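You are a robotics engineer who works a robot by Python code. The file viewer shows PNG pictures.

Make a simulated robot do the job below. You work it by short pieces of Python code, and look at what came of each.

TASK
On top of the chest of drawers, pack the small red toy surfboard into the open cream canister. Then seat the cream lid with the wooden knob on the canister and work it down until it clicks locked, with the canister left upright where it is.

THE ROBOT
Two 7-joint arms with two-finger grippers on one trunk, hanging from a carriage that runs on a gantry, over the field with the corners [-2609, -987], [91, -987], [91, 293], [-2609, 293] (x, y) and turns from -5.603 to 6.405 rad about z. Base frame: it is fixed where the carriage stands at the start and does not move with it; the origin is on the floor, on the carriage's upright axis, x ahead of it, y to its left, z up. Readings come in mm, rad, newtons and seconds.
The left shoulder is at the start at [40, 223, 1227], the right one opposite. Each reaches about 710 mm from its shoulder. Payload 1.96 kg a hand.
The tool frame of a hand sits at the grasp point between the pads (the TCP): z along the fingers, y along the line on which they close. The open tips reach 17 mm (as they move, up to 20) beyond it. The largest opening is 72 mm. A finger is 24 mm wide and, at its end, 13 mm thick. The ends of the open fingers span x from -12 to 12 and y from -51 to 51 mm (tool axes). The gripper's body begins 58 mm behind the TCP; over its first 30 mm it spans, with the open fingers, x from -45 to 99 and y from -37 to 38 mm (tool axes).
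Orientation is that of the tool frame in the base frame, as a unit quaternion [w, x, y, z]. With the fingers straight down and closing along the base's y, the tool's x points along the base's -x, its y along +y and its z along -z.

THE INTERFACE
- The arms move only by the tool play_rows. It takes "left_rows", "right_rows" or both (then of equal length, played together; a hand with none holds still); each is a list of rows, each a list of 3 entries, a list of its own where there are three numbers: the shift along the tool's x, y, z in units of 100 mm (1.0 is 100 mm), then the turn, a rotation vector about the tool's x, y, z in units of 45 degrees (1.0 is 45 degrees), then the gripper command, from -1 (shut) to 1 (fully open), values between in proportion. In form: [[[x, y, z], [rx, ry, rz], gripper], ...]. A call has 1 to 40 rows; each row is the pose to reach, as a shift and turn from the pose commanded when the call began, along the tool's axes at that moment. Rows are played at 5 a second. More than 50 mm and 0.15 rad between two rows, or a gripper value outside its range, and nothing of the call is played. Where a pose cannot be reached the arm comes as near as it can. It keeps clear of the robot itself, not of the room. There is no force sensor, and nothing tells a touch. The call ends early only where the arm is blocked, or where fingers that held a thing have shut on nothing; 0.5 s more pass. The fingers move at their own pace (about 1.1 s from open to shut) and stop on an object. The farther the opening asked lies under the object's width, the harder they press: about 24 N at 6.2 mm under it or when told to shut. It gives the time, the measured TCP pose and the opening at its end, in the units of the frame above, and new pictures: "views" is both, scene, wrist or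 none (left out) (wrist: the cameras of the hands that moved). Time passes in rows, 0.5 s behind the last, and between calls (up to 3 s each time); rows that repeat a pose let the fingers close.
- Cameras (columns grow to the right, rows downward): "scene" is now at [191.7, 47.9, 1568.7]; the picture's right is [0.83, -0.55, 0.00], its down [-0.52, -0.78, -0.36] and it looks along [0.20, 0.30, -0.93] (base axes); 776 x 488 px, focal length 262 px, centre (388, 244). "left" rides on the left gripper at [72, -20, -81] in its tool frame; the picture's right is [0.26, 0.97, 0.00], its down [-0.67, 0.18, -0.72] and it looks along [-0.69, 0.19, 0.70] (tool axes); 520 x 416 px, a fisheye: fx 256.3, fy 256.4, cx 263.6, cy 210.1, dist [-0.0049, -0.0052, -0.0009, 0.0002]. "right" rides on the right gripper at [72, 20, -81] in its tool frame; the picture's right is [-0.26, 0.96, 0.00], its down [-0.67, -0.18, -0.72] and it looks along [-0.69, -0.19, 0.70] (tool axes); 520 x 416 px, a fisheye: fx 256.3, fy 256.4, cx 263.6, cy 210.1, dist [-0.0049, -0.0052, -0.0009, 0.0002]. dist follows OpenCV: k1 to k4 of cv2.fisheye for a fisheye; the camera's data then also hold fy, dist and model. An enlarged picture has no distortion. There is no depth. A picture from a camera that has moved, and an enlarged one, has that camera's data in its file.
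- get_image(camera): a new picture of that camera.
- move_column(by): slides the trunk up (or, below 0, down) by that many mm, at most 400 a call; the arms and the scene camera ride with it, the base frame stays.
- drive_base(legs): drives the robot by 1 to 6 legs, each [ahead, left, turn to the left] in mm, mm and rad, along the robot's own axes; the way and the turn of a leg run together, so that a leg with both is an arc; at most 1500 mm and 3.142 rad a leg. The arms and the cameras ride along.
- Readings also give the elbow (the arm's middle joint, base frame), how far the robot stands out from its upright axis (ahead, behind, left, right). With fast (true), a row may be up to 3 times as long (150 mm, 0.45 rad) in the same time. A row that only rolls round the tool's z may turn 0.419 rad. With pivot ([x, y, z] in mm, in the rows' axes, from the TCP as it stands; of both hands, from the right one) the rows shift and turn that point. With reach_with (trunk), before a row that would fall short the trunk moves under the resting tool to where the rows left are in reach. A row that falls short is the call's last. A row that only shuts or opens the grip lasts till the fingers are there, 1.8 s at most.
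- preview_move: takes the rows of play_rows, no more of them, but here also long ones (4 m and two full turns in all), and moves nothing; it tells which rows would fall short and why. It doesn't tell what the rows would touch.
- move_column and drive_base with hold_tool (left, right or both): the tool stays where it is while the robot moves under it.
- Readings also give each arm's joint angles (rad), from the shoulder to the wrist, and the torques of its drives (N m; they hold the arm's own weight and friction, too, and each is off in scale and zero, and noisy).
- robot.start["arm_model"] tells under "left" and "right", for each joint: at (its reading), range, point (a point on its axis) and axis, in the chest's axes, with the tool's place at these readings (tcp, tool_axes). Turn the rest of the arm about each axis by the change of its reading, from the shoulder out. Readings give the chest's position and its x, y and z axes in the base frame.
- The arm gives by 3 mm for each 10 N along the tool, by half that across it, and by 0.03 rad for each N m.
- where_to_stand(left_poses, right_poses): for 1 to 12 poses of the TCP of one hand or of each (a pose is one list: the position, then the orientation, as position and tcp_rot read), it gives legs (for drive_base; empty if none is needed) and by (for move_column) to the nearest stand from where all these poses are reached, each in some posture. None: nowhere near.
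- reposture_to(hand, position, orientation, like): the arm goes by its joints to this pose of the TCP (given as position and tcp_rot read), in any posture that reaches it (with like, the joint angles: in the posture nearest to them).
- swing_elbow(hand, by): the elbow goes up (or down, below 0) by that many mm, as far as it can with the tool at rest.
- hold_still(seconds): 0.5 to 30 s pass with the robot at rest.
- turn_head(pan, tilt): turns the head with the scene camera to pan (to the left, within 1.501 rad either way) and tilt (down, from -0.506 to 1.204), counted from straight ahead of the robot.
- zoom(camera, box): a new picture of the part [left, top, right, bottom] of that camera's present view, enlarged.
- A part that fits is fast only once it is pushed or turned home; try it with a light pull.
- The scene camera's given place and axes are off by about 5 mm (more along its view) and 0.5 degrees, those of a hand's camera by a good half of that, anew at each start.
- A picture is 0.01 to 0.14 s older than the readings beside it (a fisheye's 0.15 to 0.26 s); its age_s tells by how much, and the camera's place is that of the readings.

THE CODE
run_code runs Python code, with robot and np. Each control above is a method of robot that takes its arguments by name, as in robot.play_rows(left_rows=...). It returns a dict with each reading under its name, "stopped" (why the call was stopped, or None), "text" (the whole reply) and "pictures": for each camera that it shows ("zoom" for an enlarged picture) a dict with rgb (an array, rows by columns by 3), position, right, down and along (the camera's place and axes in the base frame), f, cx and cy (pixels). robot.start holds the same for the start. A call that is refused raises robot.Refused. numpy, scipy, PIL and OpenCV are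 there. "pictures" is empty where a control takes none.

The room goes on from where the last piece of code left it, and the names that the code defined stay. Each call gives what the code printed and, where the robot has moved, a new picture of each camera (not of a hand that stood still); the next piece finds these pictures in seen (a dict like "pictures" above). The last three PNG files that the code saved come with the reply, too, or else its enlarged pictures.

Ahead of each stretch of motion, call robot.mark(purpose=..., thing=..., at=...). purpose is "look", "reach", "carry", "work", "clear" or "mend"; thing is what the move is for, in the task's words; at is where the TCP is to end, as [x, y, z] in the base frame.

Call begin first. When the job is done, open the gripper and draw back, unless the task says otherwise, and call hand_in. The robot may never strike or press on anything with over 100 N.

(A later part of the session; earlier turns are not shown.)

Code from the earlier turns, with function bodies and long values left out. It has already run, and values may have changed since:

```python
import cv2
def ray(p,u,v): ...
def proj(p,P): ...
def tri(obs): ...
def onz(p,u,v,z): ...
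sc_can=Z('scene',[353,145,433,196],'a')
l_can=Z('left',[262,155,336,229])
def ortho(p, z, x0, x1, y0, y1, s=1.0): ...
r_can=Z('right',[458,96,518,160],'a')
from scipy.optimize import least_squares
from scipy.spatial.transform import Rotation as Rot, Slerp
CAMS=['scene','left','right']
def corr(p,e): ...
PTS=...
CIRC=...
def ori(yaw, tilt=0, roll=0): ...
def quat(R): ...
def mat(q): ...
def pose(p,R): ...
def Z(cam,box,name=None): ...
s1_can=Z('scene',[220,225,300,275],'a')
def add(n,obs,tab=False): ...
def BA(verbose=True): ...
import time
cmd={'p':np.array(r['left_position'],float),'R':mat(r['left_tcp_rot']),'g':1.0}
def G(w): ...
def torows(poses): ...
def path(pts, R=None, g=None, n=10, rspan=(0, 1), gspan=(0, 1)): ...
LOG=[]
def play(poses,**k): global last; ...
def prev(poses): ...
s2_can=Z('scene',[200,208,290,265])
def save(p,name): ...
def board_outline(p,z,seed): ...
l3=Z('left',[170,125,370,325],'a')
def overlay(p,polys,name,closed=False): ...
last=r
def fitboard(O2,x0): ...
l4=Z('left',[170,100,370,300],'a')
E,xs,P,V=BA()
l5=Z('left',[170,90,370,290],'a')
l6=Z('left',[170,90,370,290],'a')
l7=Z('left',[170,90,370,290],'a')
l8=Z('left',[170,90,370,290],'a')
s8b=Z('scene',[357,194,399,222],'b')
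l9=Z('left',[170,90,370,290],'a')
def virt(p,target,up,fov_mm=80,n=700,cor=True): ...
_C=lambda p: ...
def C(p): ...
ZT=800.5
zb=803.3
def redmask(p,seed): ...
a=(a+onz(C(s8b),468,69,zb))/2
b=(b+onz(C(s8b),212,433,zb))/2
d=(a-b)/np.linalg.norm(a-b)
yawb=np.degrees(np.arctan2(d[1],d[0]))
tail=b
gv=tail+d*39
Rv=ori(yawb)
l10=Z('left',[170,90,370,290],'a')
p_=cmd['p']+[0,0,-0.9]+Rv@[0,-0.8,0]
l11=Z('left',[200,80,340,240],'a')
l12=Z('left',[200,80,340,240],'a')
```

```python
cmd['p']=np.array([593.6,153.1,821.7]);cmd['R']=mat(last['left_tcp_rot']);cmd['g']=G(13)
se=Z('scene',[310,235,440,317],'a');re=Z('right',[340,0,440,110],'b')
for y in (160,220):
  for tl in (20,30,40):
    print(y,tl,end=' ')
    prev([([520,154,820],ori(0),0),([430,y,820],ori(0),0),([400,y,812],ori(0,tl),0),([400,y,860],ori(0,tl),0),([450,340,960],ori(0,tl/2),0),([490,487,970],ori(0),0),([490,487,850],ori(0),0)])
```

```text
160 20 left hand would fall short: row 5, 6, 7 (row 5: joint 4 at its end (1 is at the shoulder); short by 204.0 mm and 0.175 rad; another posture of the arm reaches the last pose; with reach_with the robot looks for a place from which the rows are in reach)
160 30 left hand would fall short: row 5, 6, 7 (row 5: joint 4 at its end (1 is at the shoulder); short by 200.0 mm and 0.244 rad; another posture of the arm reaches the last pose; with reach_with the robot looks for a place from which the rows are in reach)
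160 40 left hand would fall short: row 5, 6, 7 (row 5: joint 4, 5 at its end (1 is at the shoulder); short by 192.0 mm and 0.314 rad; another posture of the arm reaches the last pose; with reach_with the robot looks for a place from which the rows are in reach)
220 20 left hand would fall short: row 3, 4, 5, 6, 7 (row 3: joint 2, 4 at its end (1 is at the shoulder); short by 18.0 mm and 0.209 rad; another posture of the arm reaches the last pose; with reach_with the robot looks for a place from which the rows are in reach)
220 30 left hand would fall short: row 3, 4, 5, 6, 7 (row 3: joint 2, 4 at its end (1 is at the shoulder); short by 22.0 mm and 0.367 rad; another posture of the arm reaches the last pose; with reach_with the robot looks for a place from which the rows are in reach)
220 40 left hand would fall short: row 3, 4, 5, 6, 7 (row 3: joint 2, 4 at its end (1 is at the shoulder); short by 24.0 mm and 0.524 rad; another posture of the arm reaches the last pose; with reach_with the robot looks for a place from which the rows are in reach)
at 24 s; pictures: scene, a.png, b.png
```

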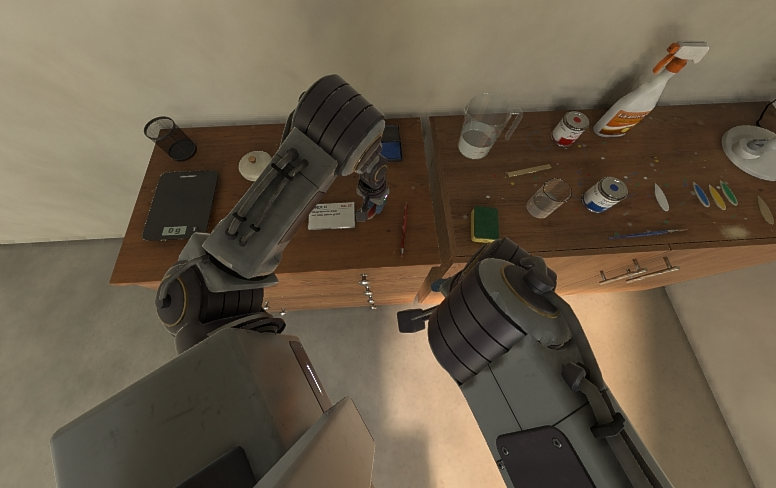

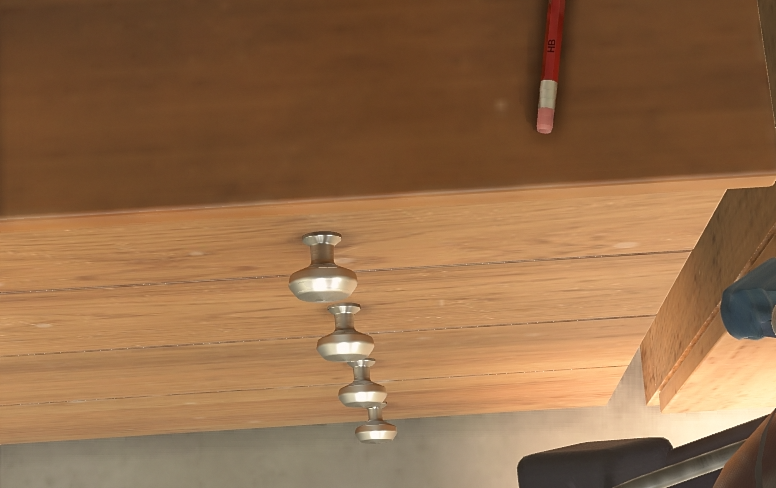

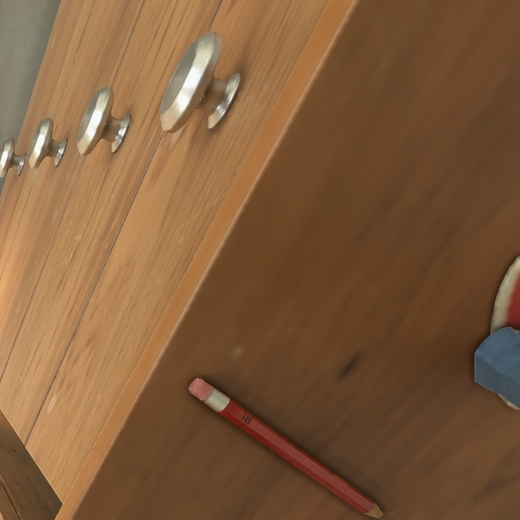

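```python
for p,uv in ((se,[(5,215),(200,204),(400,193),(600,181),(770,171)]),(re,[(356,3),(250,190),(160,354),(75,512)])):
    print([onz(C(p),u,v,ZT).round(1).tolist() for u,v in uv])
print('knob',tri([(C(se),323,284),(C(re),190,82)]))
AM=robot.start['arm_model']
def chest(): return np.array(last['chest position']),np.array(last['chest axes']).T
def fk(q,side='left',ch=None):
    m=AM[side];T=np.eye(4);pts=[];ax=[]
    for i in range(7):
        p=np.array(m['point'][i]);a=np.array(m['axis'][i]);a=a/np.linalg.norm(a)
        pts.append(T[:3,:3]@p+T[:3,3]);ax.append(T[:3,:3]@a)
        Ri=Rot.from_rotvec(a*(q[i]-m['at'][i])).as_matrix();Ti=np.eye(4);Ti[:3,:3]=Ri;Ti[:3,3]=p-Ri@p;T=T@Ti
    c,A=ch or chest()
    return c+A@(T[:3,:3]@m['tcp']+T[:3,3]),A@T[:3,:3]@np.array(m['tool_axes']).T,np.array([c+A@p for p in pts]),np.array([A@a for a in ax])
for v_,c_,r_ in LOG:
    p,R,pts,ax=fk(r_['left_joint angles'],ch=(np.array(r_['chest position']),np.array(r_['chest axes']).T));print(v_,p,r_['left_position'],c_['p'])
print(pts);print(fk(last['right_joint angles'],'right')[2])
for y,tl,y2 in ((150,30,0),(150,30,-25),(150,30,25),(150,20,0),(130,35,0)):
    print(y,tl,y2,end=' ')
    prev([([520,154,820],ori(0),0),([420,y,820],ori(0),0),([390,y,812],ori(0,tl),0),([420,y,840],ori(0,tl),0),([540,250,920],ori(0,tl/3),0),([560,400,940],ori(y2),0),([490,487,960],ori(y2),0),([490,487,850],ori(y2),0)])
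```

```text
[[419.4, 328.0, 800.5], [419.0, 242.4, 800.5], [418.6, 154.1, 800.5], [418.6, 65.2, 800.5], [418.5, -10.8, 800.5]]
[[418.5, 209.2, 800.5], [417.5, 157.8, 800.5], [417.7, 95.0, 800.5], [419.2, 7.4, 800.5]]
knob (array([402.386, 196.232, 706.387]), [0.2957917465371913, 0.2957917465373635])
3 [523.244 146.126 859.188] [524.0, 145.6, 859.2] [523.866 146.289 860.033]
4 [591.242 153.246 822.573] [591.1, 153.2, 821.7] [591.477 153.852 823.982]
5 [592.272 152.706 822.917] [592.5, 151.9, 822.7] [591.477 153.852 822.782]
6 [590.731 152.08  820.416] [591.6, 154.5, 821.4] [591.477 153.852 816.482]
7 [592.957 153.334 820.066] [591.1, 152.7, 820.9] [591.477 153.852 819.2  ]
8 [593.577 152.412 820.844] [593.5, 153.2, 821.1] [591.3 153.1 819.1]
9 [592.734 154.054 833.935] [592.2, 153.9, 834.5] [591.3 153.1 835.1]
10 [593.536 154.957 819.582] [592.2, 156.1, 820.1] [592.056 154.007 818.6  ]
11 [594.631 154.679 820.365] [593.8, 153.2, 820.8] [591.604 153.347 817.7  ]
12 [593.448 152.645 822.381] [594.0, 153.1, 821.7] [591.604 153.347 817.7  ]
[[ 241.206  324.537 1126.736]
 [ 297.297  356.982 1126.749]
 [ 341.33   304.485 1164.35 ]
 [ 460.491  179.798 1229.931]
 [ 577.489  169.885 1060.764]
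 [ 593.466  153.327  995.38 ]
 [ 593.462  153.109  940.38 ]]
[[ -32.15   166.415 1126.672]
 [ -88.241  133.97  1126.659]
 [ -57.845   96.648 1188.313]
 [  38.515   17.635 1324.331]
 [ 232.583   68.707 1278.373]
 [ 269.821   30.481 1234.042]
 [ 269.881   30.439 1179.042]]
150 30 0 left hand would fall short: row 5, 6, 7, 8 (row 5: joint 1, 5 at its end (1 is at the shoulder); short by 6.0 mm and 0.017 rad; another posture of the arm reaches the last pose; with reach_with the robot looks for a place from which the rows are in reach)
150 30 -25 left hand would fall short: row 5, 6, 7, 8 (row 5: joint 1, 5 at its end (1 is at the shoulder); short by 6.0 mm and 0.017 rad; another posture of the arm reaches the last pose; with reach_with the robot looks for a place from which the rows are in reach)
150 30 25 left hand would fall short: row 5, 6, 7, 8 (row 5: joint 1, 5 at its end (1 is at the shoulder); short by 6.0 mm and 0.017 rad; another posture of the arm reaches the last pose; with reach_with the robot looks for a place from which the rows are in reach)
150 20 0 every row is in reach
130 35 0 left hand would fall short: row 5, 6, 7, 8 (row 5: joint 1, 5 at its end (1 is at the shoulder); short by 3.0 mm and 0.0 rad; another posture of the arm reaches the last pose; with reach_with the robot looks for a place from which the rows are in reach)
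at 24 s; pictures: scene
```

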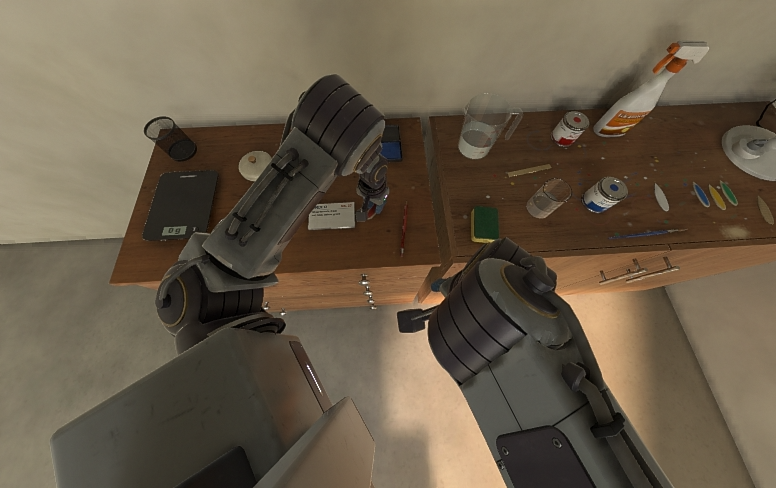

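```python
robot.mark(purpose='mend',thing='small red toy surfboard',at=[429,150,820])
p0=cmd['p'].copy();R0_=cmd['R'].copy();save_cmd=dict(cmd)
p1=np.array([593.2,153.4,819.0])
pre=[(p0,R0_,G(19.5)),((p0+p1)/2,R0_,G(19.5)),(p1,R0_,G(19.5))]
cmd.update(p=p1,g=G(19.5))
ps=pre+path([[490,150,819.0]],ori(0),n=10,rspan=(0,.8))
cmd.update(save_cmd)
r=play(ps)
l13=Z('left',[170,50,380,260],'a');s13=Z('scene',[335,205,425,265],'b');r13=Z('right',[400,20,490,110],'c')
```

```text
t: 27.7
view 13 cmd [490. 150. 819.] meas [490.7, 148.9, 818.1] diff [ 0.7 -1.1 -0.9] rot err deg [-0.    -0.115 -0.229] w 19.6
q [2.199, 0.038, -0.257, 2.1, -0.187, -0.11, 0.88] tau [8.65, -1.77, 0.41, -0.56, -0.5, -0.16, -0.03] elbow [424.6, 171.0, 1258.6] chest [84.7, 280.1, 1126.8]
at 28 s; pictures: scene, left, a.png, b.png, c.png
```

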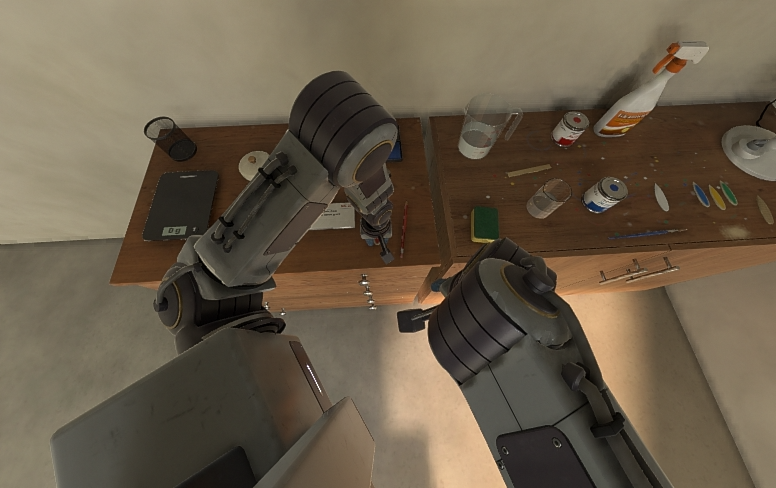

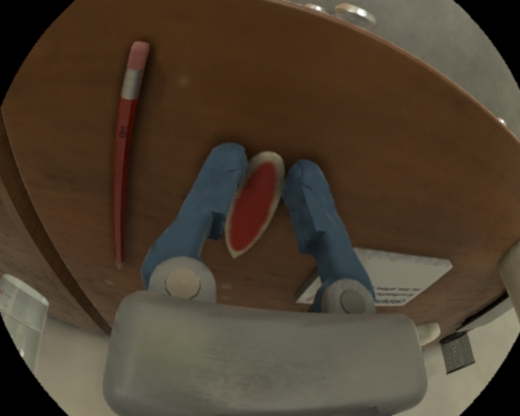

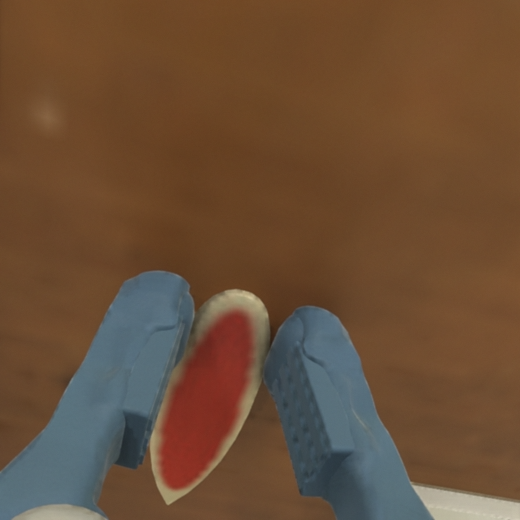

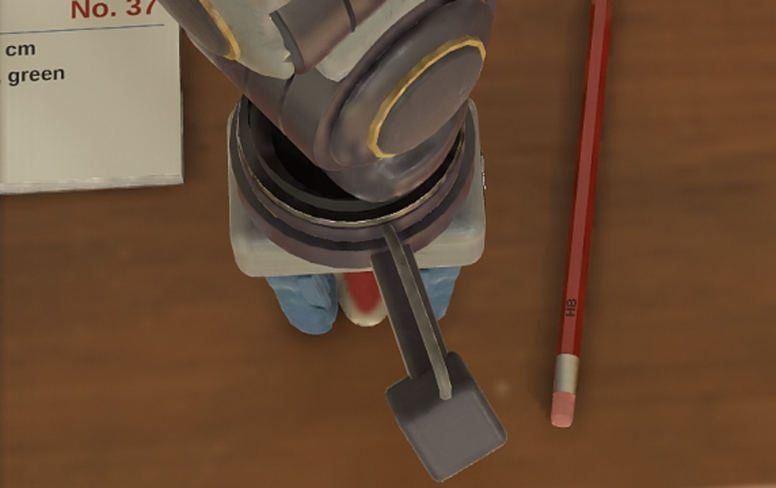

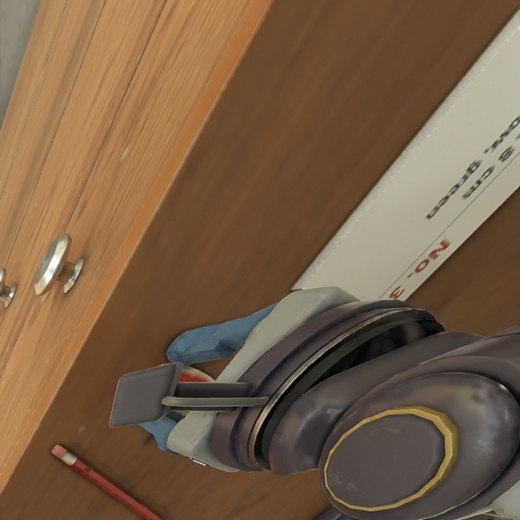

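```python
a=onz(C(l13),168,505,zb);b=onz(C(l13),240,290,zb);print(a,b,np.linalg.norm(a-b),np.degrees(np.arctan2(*(a-b)[1::-1])))
print(onz(C(s13),364,326,zb), l13['position'],cmd['p']+cmd['R']@[72,-20,-81],fk(last['left_joint angles'])[0])
print(onz(C(l13),47,117,ZT),P['w1'])
```

```text
[565.657 149.326 803.3  ] [478.409 149.659 803.3  ] 87.24803853622898 -0.2191022279022367
[480.997 150.925 803.3  ] [419.3 130.5 899.3] [418. 130. 900.] [490.709 149.432 819.996]
[454.98 107.57 800.5 ] [457.09  106.338 800.655]
at 28 s; pictures: none, as the robot has not moved
```

```python
robot.mark(purpose='mend',thing='small red toy surfboard',at=[463,150,820])
Rz=ori(0);y_=150.0
ps=[([490,y_,820.5],Rz,G(30)),([492,y_,823],Rz,G(33)),([503,y_,826],Rz,G(33)),([522,y_,827],Rz,G(33)),([540,y_,825],Rz,G(30)),([549,y_,821.5],Rz,G(24)),([551,y_,819.6],Rz,G(17)),([549,y_,819.5],Rz,G(17))]
save_cmd=dict(cmd);cmd.update(p=np.array(ps[-1][0],float),g=G(17))
ps+=path([[463,y_,819.5]],n=9);cmd.update(save_cmd)
r=play(ps)
l14=Z('left',[170,0,400,230],'a');s14=Z('scene',[335,230,425,290],'b');r14=Z('right',[380,0,470,90],'c')
```

```text
t: 31.5
view 14 cmd [463.  150.  819.5] meas [465.7, 150.9, 819.4] diff [ 2.7  0.9 -0.1] rot err deg [-0.    -0.229 -0.229] w 16.7
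q [2.215, -0.014, -0.208, 2.176, -0.171, -0.045, 0.937] tau [8.93, -0.88, 0.29, -0.52, -0.43, -0.29, -0.07] elbow [410.4, 161.8, 1261.8] chest [84.6, 280.1, 1126.8]
at 31 s; pictures: scene, left, a.png, b.png, c.png
```

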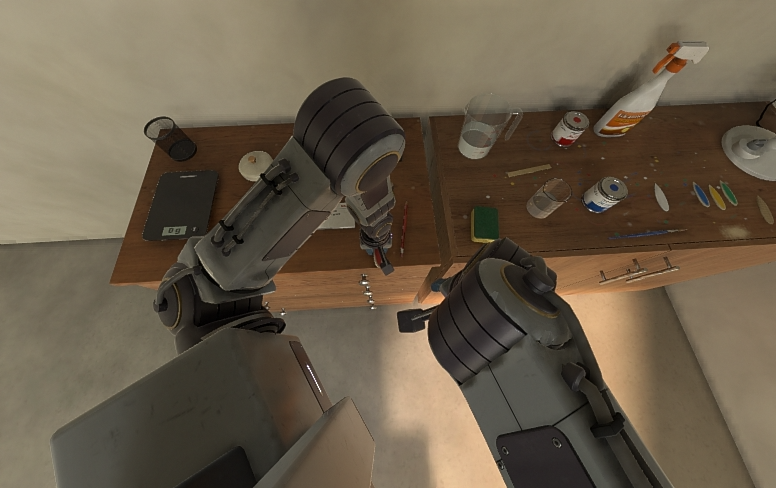

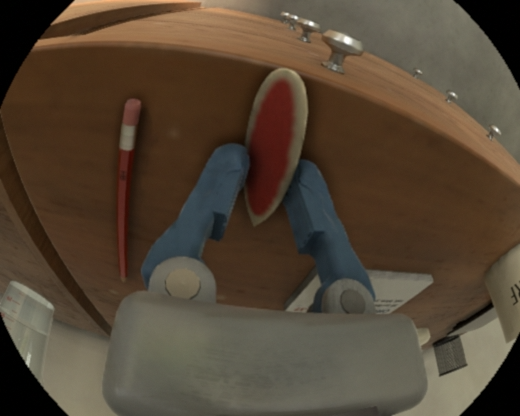

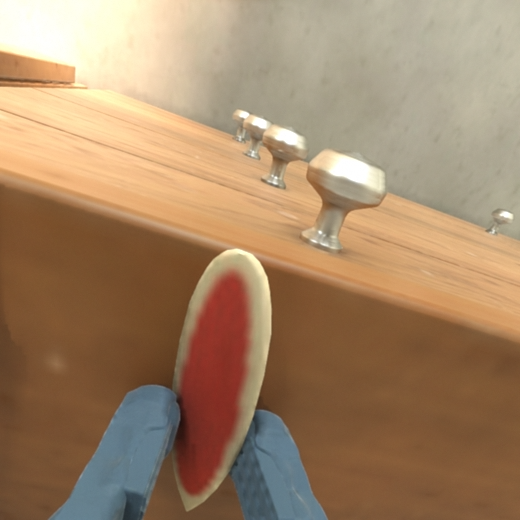

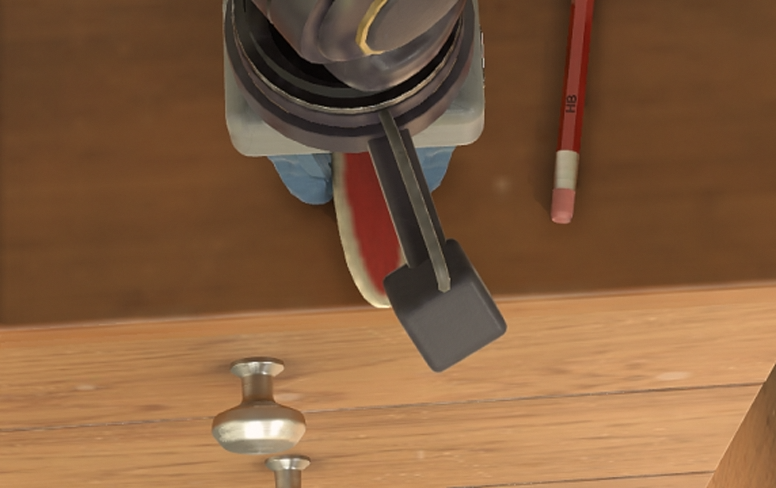

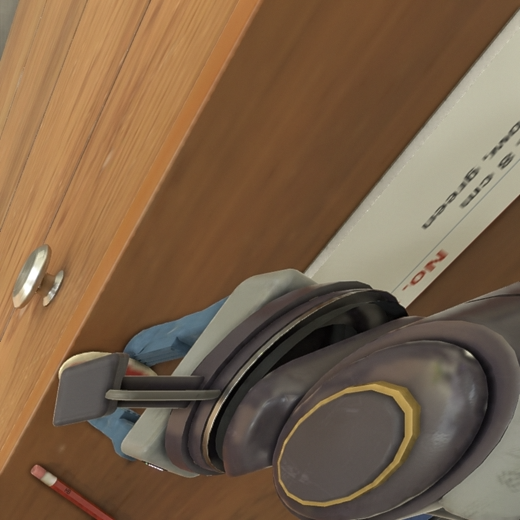

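```python
l14b=Z('left',[190,55,370,235],'a');s14b=Z('scene',[358,244,402,272],'b');l14c=Z('left',[225,130,335,240],'c')
print(tri([(C(l14),237,249),(C(s14),382,308)]))
a=onz(C(l14),188,512,zb);b=onz(C(l14),237,249,zb);print(a,b,np.linalg.norm(a-b),np.degrees(np.arctan2(*(a-b)[1::-1])))
print([onz(C(l14),u,v,ZT).round(1).tolist() for u,v in [(5,182),(180,237),(320,280),(515,343)]])
```

```text
(array([416.947, 147.719, 797.763]), [1.1681748344921186, 1.1681748344919791])
[504.456 156.856 803.3  ] [414.677 146.328 803.3  ] 90.3942283528747 6.688542903357878
[[416.1, 96.9, 800.5], [416.3, 133.7, 800.5], [416.3, 168.0, 800.5], [417.0, 226.0, 800.5]]
at 31 s; pictures: a.png, b.png, c.png
```

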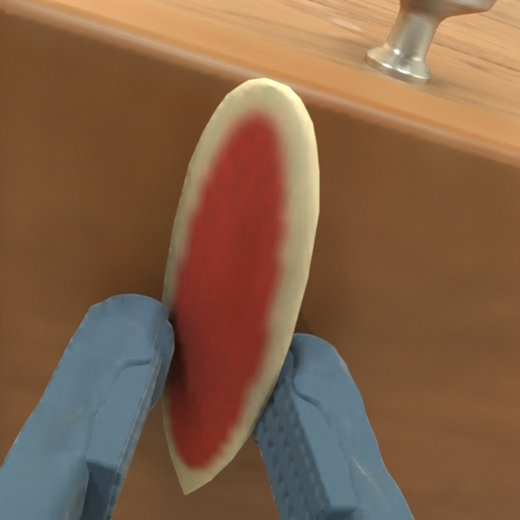

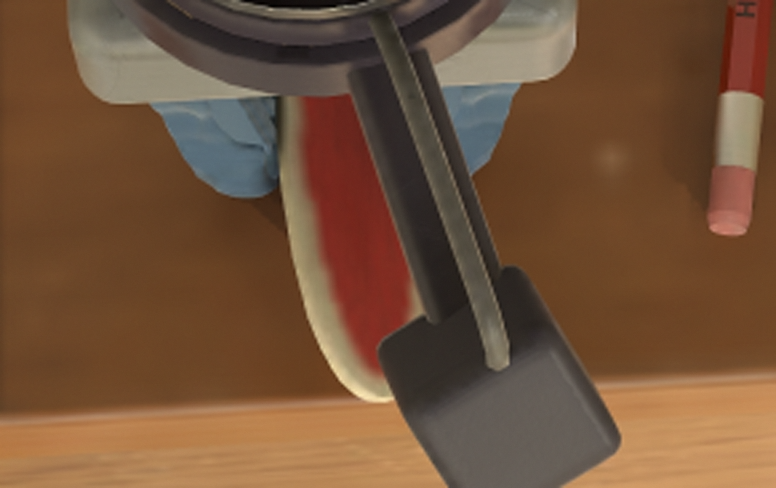

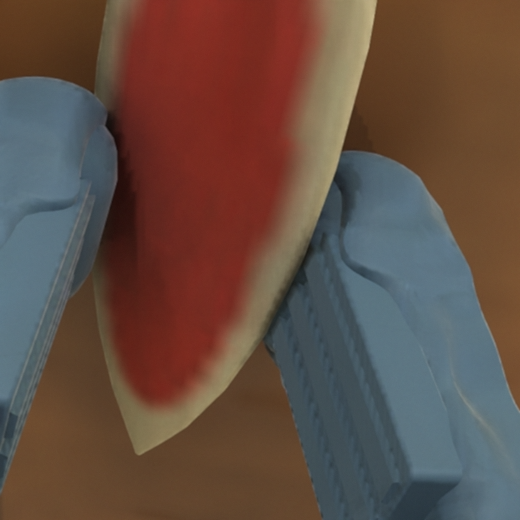

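```python
p_=np.array([464.2,150.2,819.8])
robot.mark(purpose='mend',thing='small red toy surfboard',at=p_.tolist())
r=play([(p_,Rz,G(13)),(p_+[0,0,.2],Rz,G(9))])
l15=Z('left',[190,55,370,235],'a');s15=Z('scene',[358,244,402,272],'b');r15=Z('right',[380,0,470,90],'c')
```

```text
t: 32.9
view 15 cmd [464.2 150.2 820. ] meas [464.5, 151.0, 819.1] diff [ 0.3  0.8 -0.9] rot err deg [ 0.    -0.115 -0.229] w 9.7
q [2.211, -0.014, -0.206, 2.175, -0.173, -0.045, 0.937] tau [9.84, -1.16, -0.71, -1.29, -0.03, -0.15, -0.04] elbow [411.3, 163.8, 1263.4] chest [84.3, 280.1, 1126.7]
at 33 s; pictures: scene, left, a.png, b.png, c.png
```

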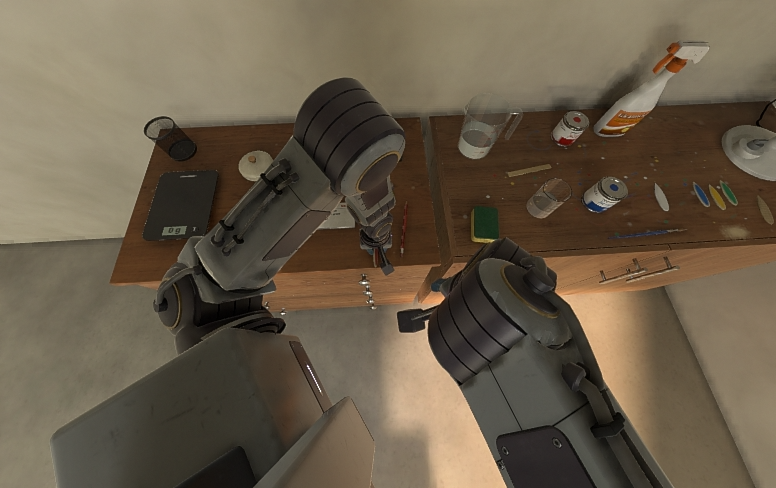

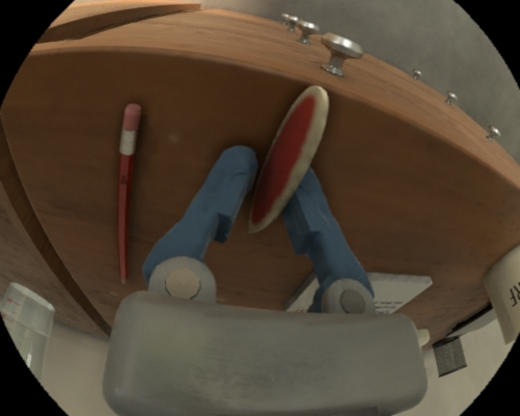

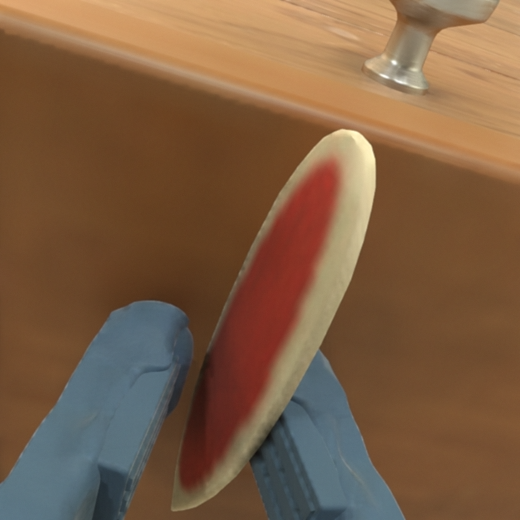

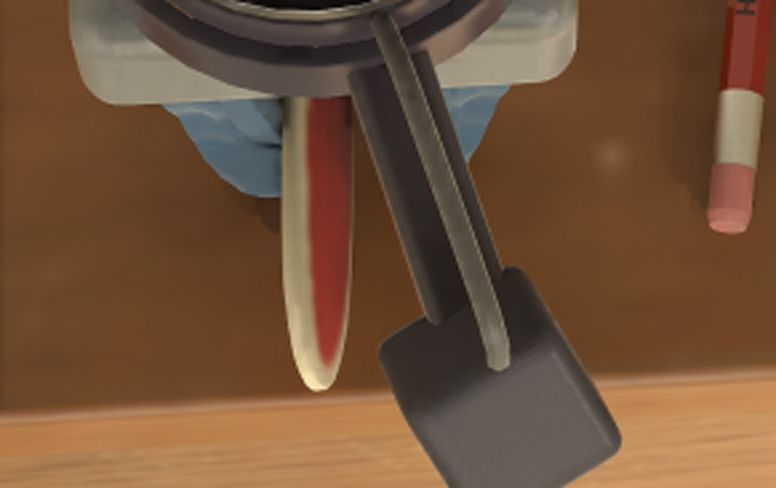

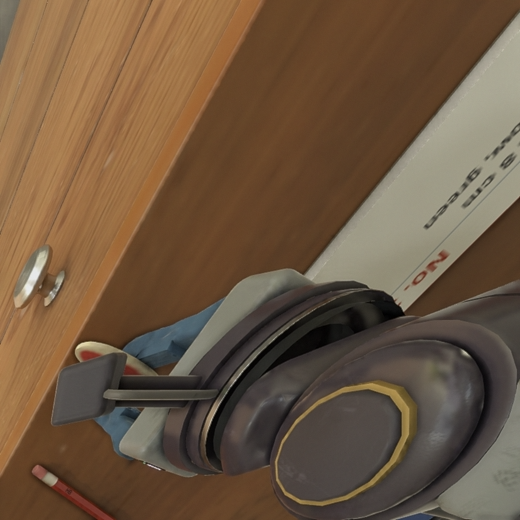

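```python
r=play([(cmd['p']+[0,0,-.2],Rz,-1)])
l16=Z('left',[190,55,370,235],'a');s16=Z('scene',[358,244,402,272],'b');r16=Z('right',[380,0,470,90],'c')
can=np.array([501.6,486.8]);ZR=894.0
for y2 in (0,20,-20):
    ps=path([cmd['p']+[0,0,70],[620,240,930],[600,440,950],[can[0]+4,can[1],945]],ori(y2),n=18,rspan=(.15,1))
    print(y2,end=' ');prev(ps+[([can[0]+4,can[1],842],ori(y2),-1)])
```

```text
t: 33.7
view 16 cmd [464.2 150.2 819.8] meas [464.5, 150.9, 819.1] diff [ 0.3  0.7 -0.7] rot err deg [ 0.    -0.115 -0.229] w 3.9
q [2.211, -0.014, -0.206, 2.175, -0.173, -0.045, 0.937] tau [9.59, -0.82, -0.71, -1.22, -0.05, -0.07, -0.08] elbow [411.3, 163.8, 1263.4] chest [84.3, 280.1, 1126.7]
0 every row is in reach
20 every row is in reach
-20 every row is in reach
at 34 s; pictures: scene, left, a.png, b.png, c.png
```

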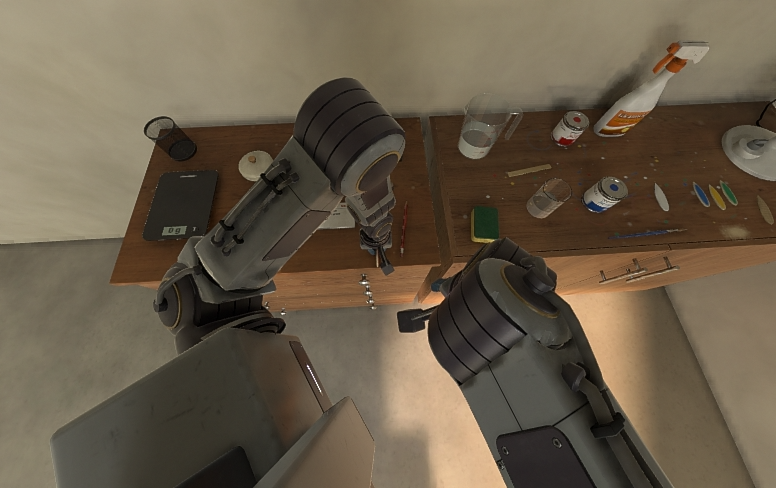

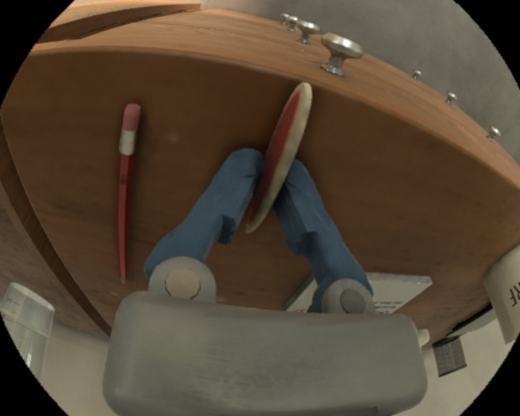

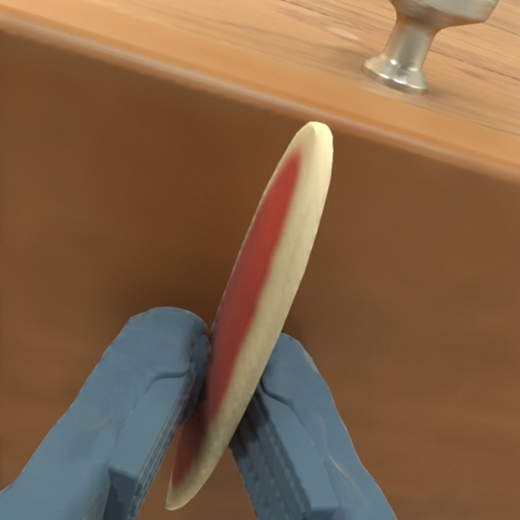

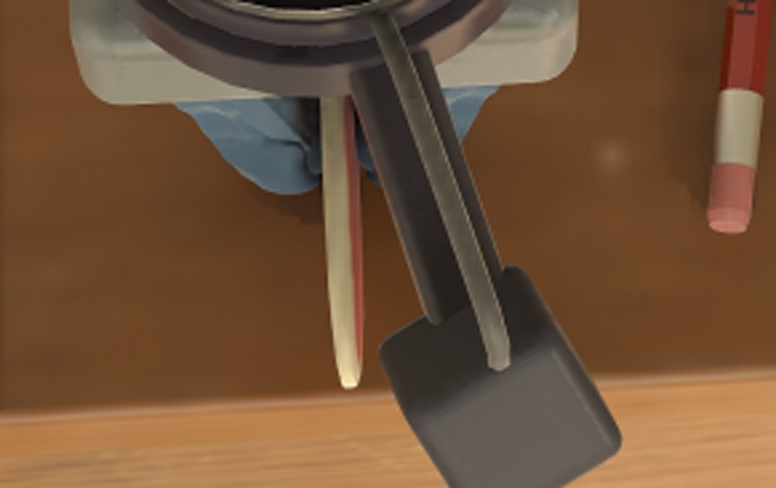

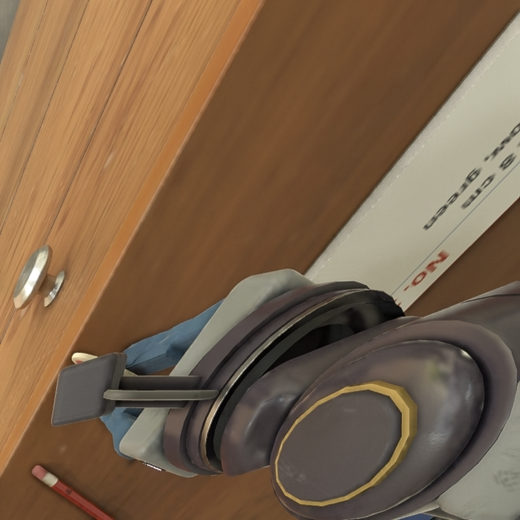

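```python
T_,e=tri([(C(l16),318,122),(C(s16),350,388),(C(r16),73,356)]);print(T_,e)
tcp=np.array([464.6,150.6,819.7])
o,dd=ray(C(l16),170,509)
ts=np.linspace(100,200,1001);N_=o+dd*ts[np.argmin(abs(np.linalg.norm(o+ts[:,None]*dd-T_,axis=1)-86.7))]
print(N_,Rz.T@(T_-tcp),Rz.T@(N_-tcp))
mid=Rz.T@((T_+N_)/2-tcp);print(mid)
tg=np.r_[can,0]-Rz@mid;tg[2]=936
for bx in (540,570,600):
    ps=path([cmd['p']+[0,0,70],[bx,220,935],[bx,420,940],tg],Rz,n=18)
    txt=robot.preview_move(left_rows=torows(ps+[([tg[0],tg[1],842],Rz,-1)]))['text'];print(bx,txt)
    if txt.startswith('every'):break
print(np.array([p for p,_,_ in ps]))
```

```text
[413.684 151.491 819.148] [0.29227520162311216, 0.5690991402620773, 0.6959568614585343]
[499.975 151.95  811.001] [50.916  0.891  0.552] [-35.375   1.35    8.699]
[7.77  1.121 4.626]
540 every row is in reach
[[464.582 150.572 827.945]
 [466.667 152.828 840.623]
 [471.566 159.002 856.034]
 [479.176 170.528 871.829]
 [488.307 187.472 886.26 ]
 [497.656 208.998 898.61 ]
 [506.289 234.026 908.796]
 [513.645 261.5   916.983]
 [519.424 290.452 923.405]
 [523.496 319.989 928.297]
 [525.845 349.281 931.88 ]
 [526.54  377.544 934.354]
 [525.71  404.028 935.909]
 [523.552 428.009 936.716]
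 [520.335 448.788 936.947]
 [516.452 465.7   936.774]
 [512.494 478.144 936.385]
 [509.37  485.679 936.   ]]
at 34 s; pictures: scene
```

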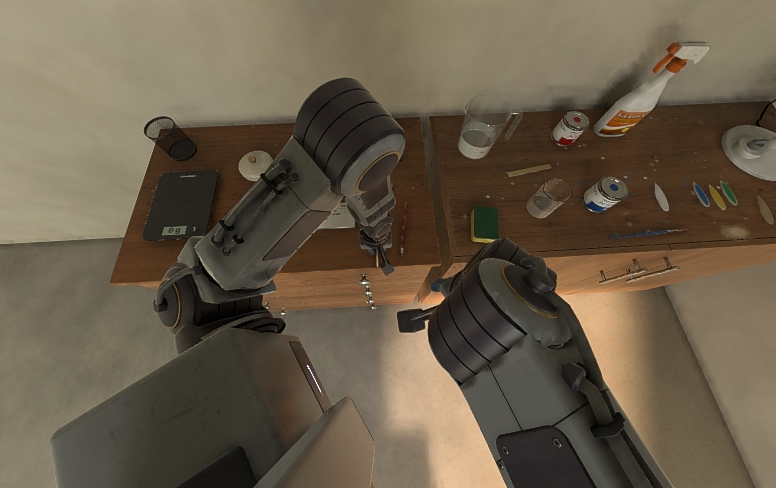

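```python
robot.mark(purpose='carry',thing='small red toy surfboard',at=[float(tg[0]),float(tg[1]),843])
ps=path([cmd['p']+[0,0,70],[550,220,935],[550,420,940],tg],Rz,n=17)
ps=[(cmd['p']+[0,0,2.5],Rz,-1)]+ps
r=play(ps)
l17=Z('left',[130,70,400,310],'a');s17=Z('scene',[180,180,300,280],'b')
```

```text
t: 37.9
view 17 cmd [509.37  485.679 936.   ] meas [509.6, 485.3, 934.8] diff [ 0.23  -0.379 -1.2  ] rot err deg [ 0.    -0.115 -0.229] w 3.9
q [2.644, 0.454, -1.721, 2.379, -0.595, -0.326, -0.473] tau [1.21, -7.52, -2.99, -2.62, -0.07, -0.15, -0.1] elbow [470.7, 337.5, 1322.9] chest [84.6, 280.1, 1127.7]
at 38 s; pictures: scene, left, a.png, b.png
```

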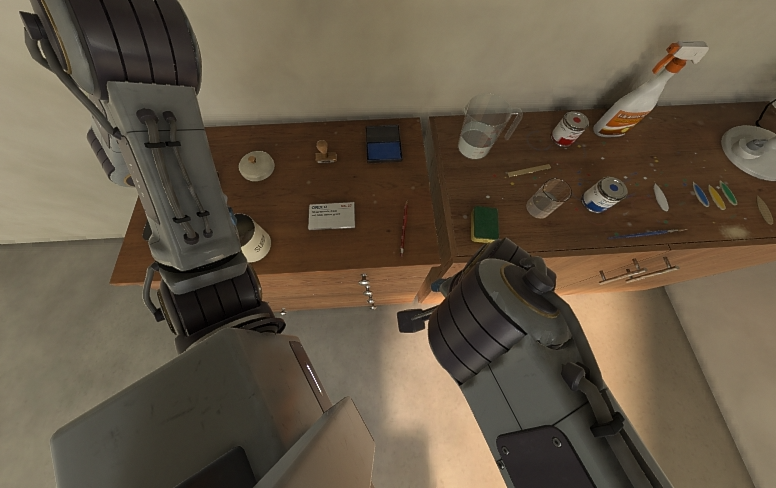

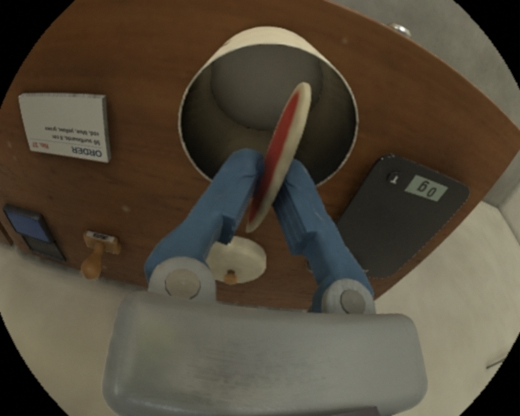

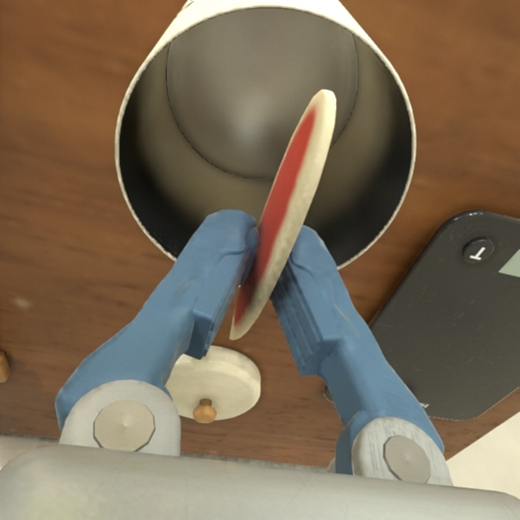

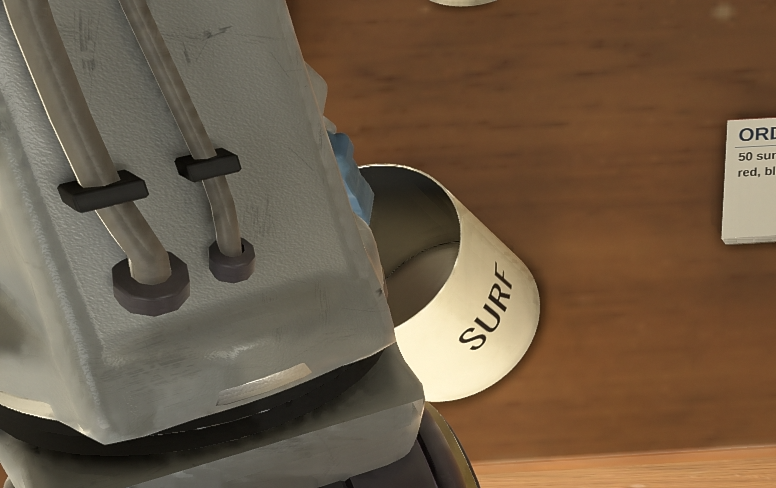

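```python
l17b=Z('left',[165,18,375,240],'a');l17l=Z('left',[195,225,275,295],'c')
LV={3:l3,4:l4,5:l5,6:l6,7:l7,8:l8,9:l9,10:l10,11:l11,12:l12,13:l13,14:l14,15:l15,17:l17}
ms=[];As=[]
for v_,c_,r_ in LOG:
    if v_ in LV:
        R=mat(r_['left_tcp_rot']);p=LV[v_];ms.append(R.T@(p['position']-r_['left_position']));As.append(R.T@np.stack([p['right'],p['down'],p['along']],1))
ms=np.array(ms);print(ms.mean(0),ms.std(0));MP=ms.mean(0);MA=np.mean(As,0);print(MA,np.std(As,0).max())
def intool(p):
    q=dict(p);q['position']=MP;q['right'],q['down'],q['along']=MA.T
    q=corr(q,E['left']);q['cam']='virt';return q
def atpose(p,pos,R):
    q=intool(p);q['position']=np.array(pos)+R@q['position']
    for k in ('right','down','along'): q[k]=R@q[k]
    return q
from scipy.ndimage import map_coordinates, gaussian_filter1d
def circ(c,z,R,n=120,a0=0,a1=360):
    a=np.radians(np.linspace(a0,a1,n));return np.stack([c[0]+R*np.cos(a),c[1]+R*np.sin(a),np.full(n,z)],1)
q=atpose(l17b,cmd['p'],cmd['R'])
overlay(q,[circ(can,ZR,47.7),circ(can,ZT,47.7)],'b')
```

```text
[ 71.134 -19.059 -80.702] [0.653 0.856 0.844]
[[ 0.261 -0.675 -0.69 ]
 [ 0.965  0.182  0.187]
 [-0.    -0.715  0.699]] 0.0016216846291353918
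at 38 s; pictures: a.png, c.png, b.png
```

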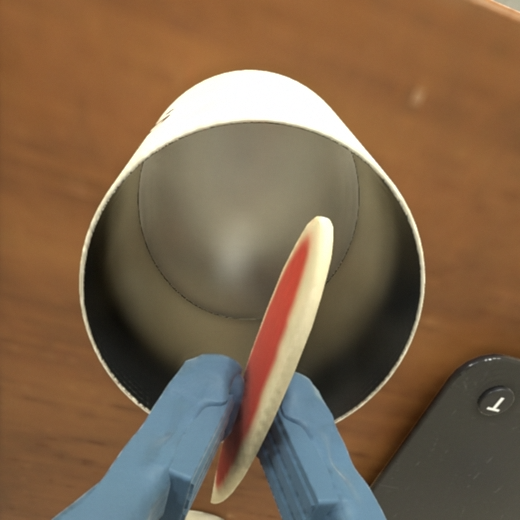

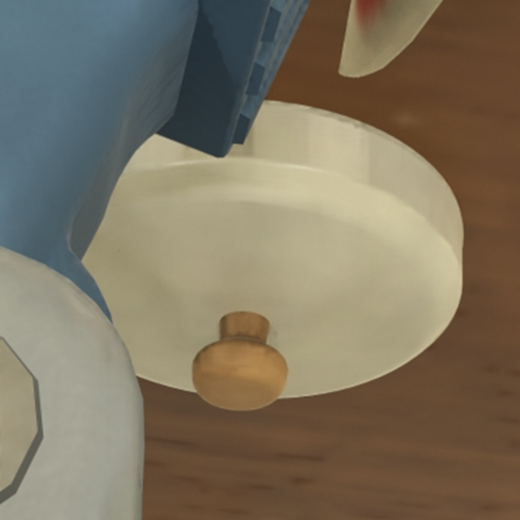

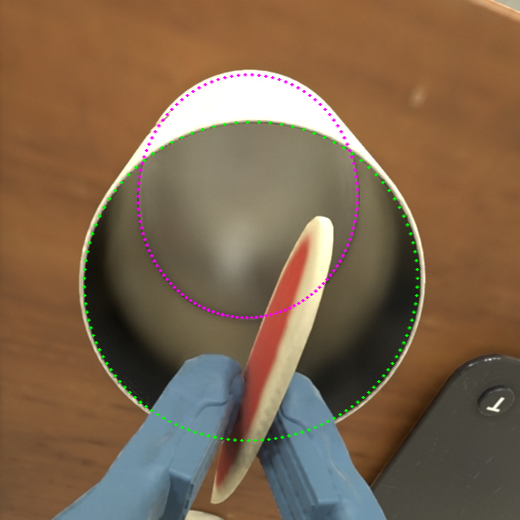

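```python
def edge_pts(q,Pw,outward,w=10,mode='fall',minc=15):
    # subpixel edge along image normals; Pw model points, outward: points displaced outwards
    im=cv2.GaussianBlur(q['rgb'].astype(np.float32),(0,0),0.8);ch=im[...,2]*0.6+im[...,1]*0.4
    a=proj(q,Pw);b=proj(q,outward);tn=np.gradient(a,axis=0);out=[]
    for i in range(len(a)):
        n=np.array([-tn[i,1],tn[i,0]]);n/=np.linalg.norm(n)
        if n@(b[i]-a[i])<0:n=-n
        t=np.arange(-w,w,.1);xy=a[i]+t[:,None]*n
        if xy.min()<1 or xy[:,0].max()>ch.shape[1]-1 or xy[:,1].max()>ch.shape[0]-1: continue
        g=np.gradient(gaussian_filter1d(map_coordinates(ch,[xy[:,1]-.5,xy[:,0]-.5],order=1),4))*10
        k=np.argmin(g) if mode=='fall' else np.argmax(g)
        if abs(g[k])>minc: out.append(tuple(xy[k]))
    return out
def arc_pts(q,c,z,R,spans,n=12,**k):
    o=[]
    for a0,a1 in spans:o+=edge_pts(q,circ(c,z,R,n,a0,a1),circ(c,z,R+1,n,a0,a1),**k)
    return o
def show(p,uvs,name):
    im=p['rgb'].copy();cols=[(0,255,0),(255,0,255),(0,200,255),(255,255,0),(255,0,0)]
    for i,uv in enumerate(uvs):
        for u,v in uv: cv2.circle(im,(int(round((u-.5)*16)),int(round((v-.5)*16))),20,cols[i%5],-1,cv2.LINE_AA,4)
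    save(im,name)
rim17=arc_pts(q,can,ZR,49,[(45,125),(235,305)]);base17=arc_pts(q,can,ZT,49,[(135,235)],w=7)
inn17=arc_pts(q,can,ZR,48,[(45,100),(260,305)],mode='rise',w=6)
show(l17b,[rim17,base17,inn17],'a')
def fitc(q,uv,z):
    X=np.array([onz(q,u,v,z)[:2] for u,v in uv])
    s=least_squares(lambda x:np.linalg.norm(X-x[:2],axis=1)-x[2],[*X.mean(0),48],loss='soft_l1',f_scale=.2);return s.x,np.abs(s.fun).mean()
for z in (892,894,896,898): print(z,fitc(q,rim17,z),fitc(q,inn17,z))
print(fitc(q,base17,ZT),onz(q,417,96,ZT),P['w3'])
l17c=Z('left',[10,75,125,180],'b')
```

```text
892 (array([503.16 , 487.641,  50.396]), np.float64(0.0420311661792816)) (array([502.897, 487.589,  49.149]), np.float64(0.0909907518705495))
894 (array([502.126, 487.314,  49.59 ]), np.float64(0.041388360800352526)) (array([501.866, 487.262,  48.363]), np.float64(0.08955554956759539))
896 (array([501.092, 486.987,  48.784]), np.float64(0.04074480699978202)) (array([500.835, 486.936,  47.576]), np.float64(0.08814553828657329))
898 (array([500.057, 486.66 ,  47.978]), np.float64(0.040100483339544274)) (array([499.804, 486.61 ,  46.79 ]), np.float64(0.08673562995645638))
(array([502.811, 487.618,  50.376]), np.float64(0.11767733385742542)) [444.906 536.908 800.5  ] [445.36  535.74  800.657]
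at 38 s; pictures: a.png, b.png
```

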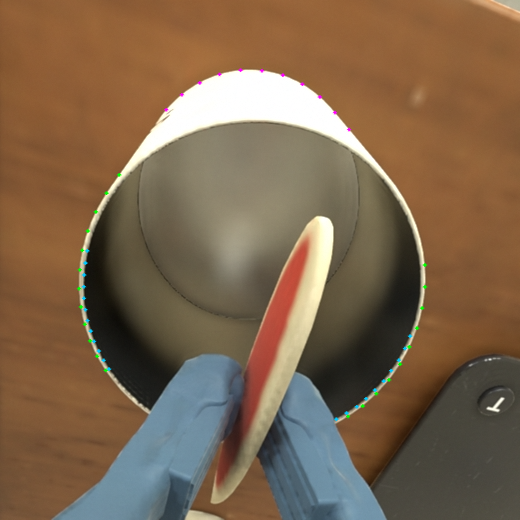

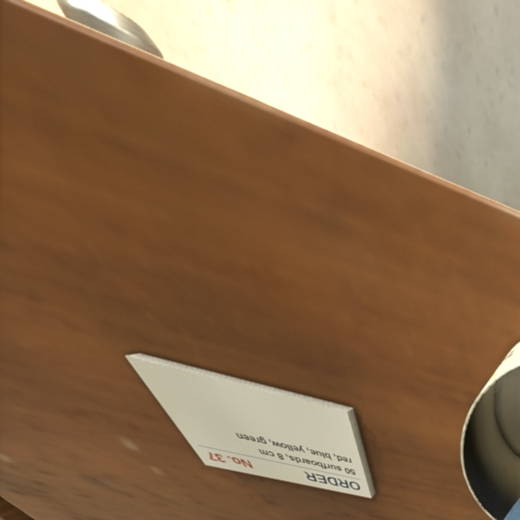

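```python
add('w3',[(l17b,417,96)]);add('c1',[(l17c,371,498)]);add('c2',[(l17c,348,410)]);add('c2b',[(l17c,355,407)]);add('c3',[(l17c,125,355)]);add('c4',[(l17c,205,464)]);add('w5',[(l17,22,303)]);add('w4',[(l17l,408,121)])
add('knob',[(l17l,240,373)])
def snap(p,spans,z,R,w=8): return arc_pts(C(p),can,z,R,spans,n=10,w=w,minc=6)
# outer rim edge on the far side from each camera (against the wood)
def farspan(p,half=85):
    a=np.degrees(np.arctan2(*(can-p['position'][:2])[::-1]));return [(a-half,a+half)]
def nearspan(p,half=65):
    a=np.degrees(np.arctan2(*(can-p['position'][:2])[::-1]))+180;return [(a-half,a+half)]
CIRC['rim']=[(p,snap(p,farspan(p,75),ZR,48.3)) for p in (sc_can,l_can,r_can,s1_can,s2_can)]+[(l17b,rim17)]
CIRC['base']=[(p,snap(p,nearspan(p),ZT,48)) for p in (sc_can,l_can,r_can,s1_can,s2_can)]+[(l17b,base17)]
def BA(verbose=True):
    names=list(PTS)
    X0=[P[n] if n in P else tri(PTS[n][1])[0] for n in names]
    vs=sorted({(p['cam'],p['view']) for n in names for p,_,_ in PTS[n][1]}|{(p['cam'],p['view']) for n in CIRC for p,_ in CIRC[n]})
    n0=28+3*len(names)
    x0=np.concatenate([xs[:27],[0.5],np.ravel(X0),np.zeros(6*len(vs))])
    def rays(q,uv):
        uv=np.array(uv,float);return ((uv[:,:1]-q['cx'])/q['f'])*q['right']+((uv[:,1:]-q['cy'])/q['f'])*q['down']+q['along']
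    def res(x):
        E={c:x[6*i:6*i+6] for i,c in enumerate(CAMS)}
        V={v:x[n0+6*i:n0+6*i+6] for i,v in enumerate(vs)}
        cache={}
        def cc(p):
            if id(p) not in cache: cache[id(p)]=corr(p,E[p['cam']]+V[(p['cam'],p['view'])])
            return cache[id(p)]
        zt,cx,cy,zr,rr,rb,lx,ly,lr,db=x[18:28]
        r=[(rr-rb)/0.3,(zt-800.3)/0.7,db/2]
        r+=list(E['scene']/np.array([4,4,7,.007,.007,.007]))
        for c in ('left','right'): r+=list(E[c]/np.array([2,2,3,.004,.004,.004]))
        for v in vs: r+=list(V[v]/(np.array([.8,.8,.8,.0014,.0014,.0014])*(1.6 if v[1]==0 else 1)*(.6 if v[0]=='scene' else 1)))
        for i,n in enumerate(names):
            X=x[28+3*i:31+3*i]
            for p,u,v in PTS[n][1]:
                d=np.linalg.norm(X-p['position'])
                r+=list((proj(cc(p),X)[0]-[u,v])/(p['f']*(0.6 if n in('tail','knob','rednose') else 0.25)/d+0.7))
            if PTS[n][0]: r.append((X[2]-zt)/0.2)
        for n,(c,z,R) in {'rim':((cx,cy),zr,rr),'base':((cx,cy),zt+db,rb),'lidbase':((lx,ly),zt,lr)}.items():
            for p,uv in CIRC[n]:
                q=cc(p);D=rays(q,uv);X=q['position']+D*((z-q['position'][2])/D[:,2:])
                r+=list((np.linalg.norm(X[:,:2]-c,axis=1)-R)/0.5)
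        return np.array(r)
    s=least_squares(res,x0,loss='soft_l1',x_scale='jac',max_nfev=15)
    sd=np.sqrt(np.diag(np.linalg.inv(s.jac.T@s.jac)))
    x=s.x
    Pn={n:x[28+3*i:31+3*i] for i,n in enumerate(names)}
    V={v:x[n0+6*i:n0+6*i+6] for i,v in enumerate(vs)}
    if verbose:
        print('cost',s.cost,len(s.fun),np.abs(s.fun).max())
        for i,c in enumerate(CAMS): print(c,x[6*i:6*i+3],x[6*i+3:6*i+6]*1000,sd[6*i:6*i+3])
        print('zt,cx,cy,zr,rr,rb,lx,ly,lr,db',x[18:28],sd[18:28])
        print('knob',Pn['knob'])
    return {c:x[6*i:6*i+6] for i,c in enumerate(CAMS)},x,Pn,V
t=time.time();E,xs,P,V=BA();print(time.time()-t)
def tcp_of(p):
    q=C(p);t=intool(p);A=np.stack([q['right'],q['down'],q['along']],1);B=np.stack([t['right'],t['down'],t['along']],1)
    R=A@B.T;return q['position']-R@t['position'],R
print(tcp_of(l17b),cmd['p'],fk(last['left_joint angles'])[0])
show(s2_can,[CIRC['rim'][4][1],CIRC['base'][4][1]],'a');show(l_can,[CIRC['rim'][1][1],CIRC['base'][1][1]],'b')
```

```text
cost 76.76736940099275 557 5.118291966536608
scene [-0.61   1.387  3.668] [0.868 2.118 0.424] [1.677 1.63  1.953]
left [-0.214  0.236  0.469] [ 1.597  0.192 -0.433] [0.945 1.067 0.879]
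right [-0.436 -1.924 -1.384] [-0.959  2.655 -1.627] [1.188 1.574 1.463]
zt,cx,cy,zr,rr,rb,lx,ly,lr,db [800.265 500.233 485.797 895.059  47.918  47.821 759.164 503.816  49.847
   1.841] [0.642 1.155 1.129 0.814 0.209 0.214 1.747 1.447 0.356 0.511]
knob [759.224 504.1   838.625]
9.038153886795044
(array([509.533, 485.453, 933.541]), array([[-1.   ,  0.004,  0.002],
       [ 0.004,  1.   , -0.002],
       [-0.002, -0.002, -1.   ]])) [509.37  485.679 936.   ] [509.544 486.084 935.066]
at 38 s; pictures: a.png, b.png
```

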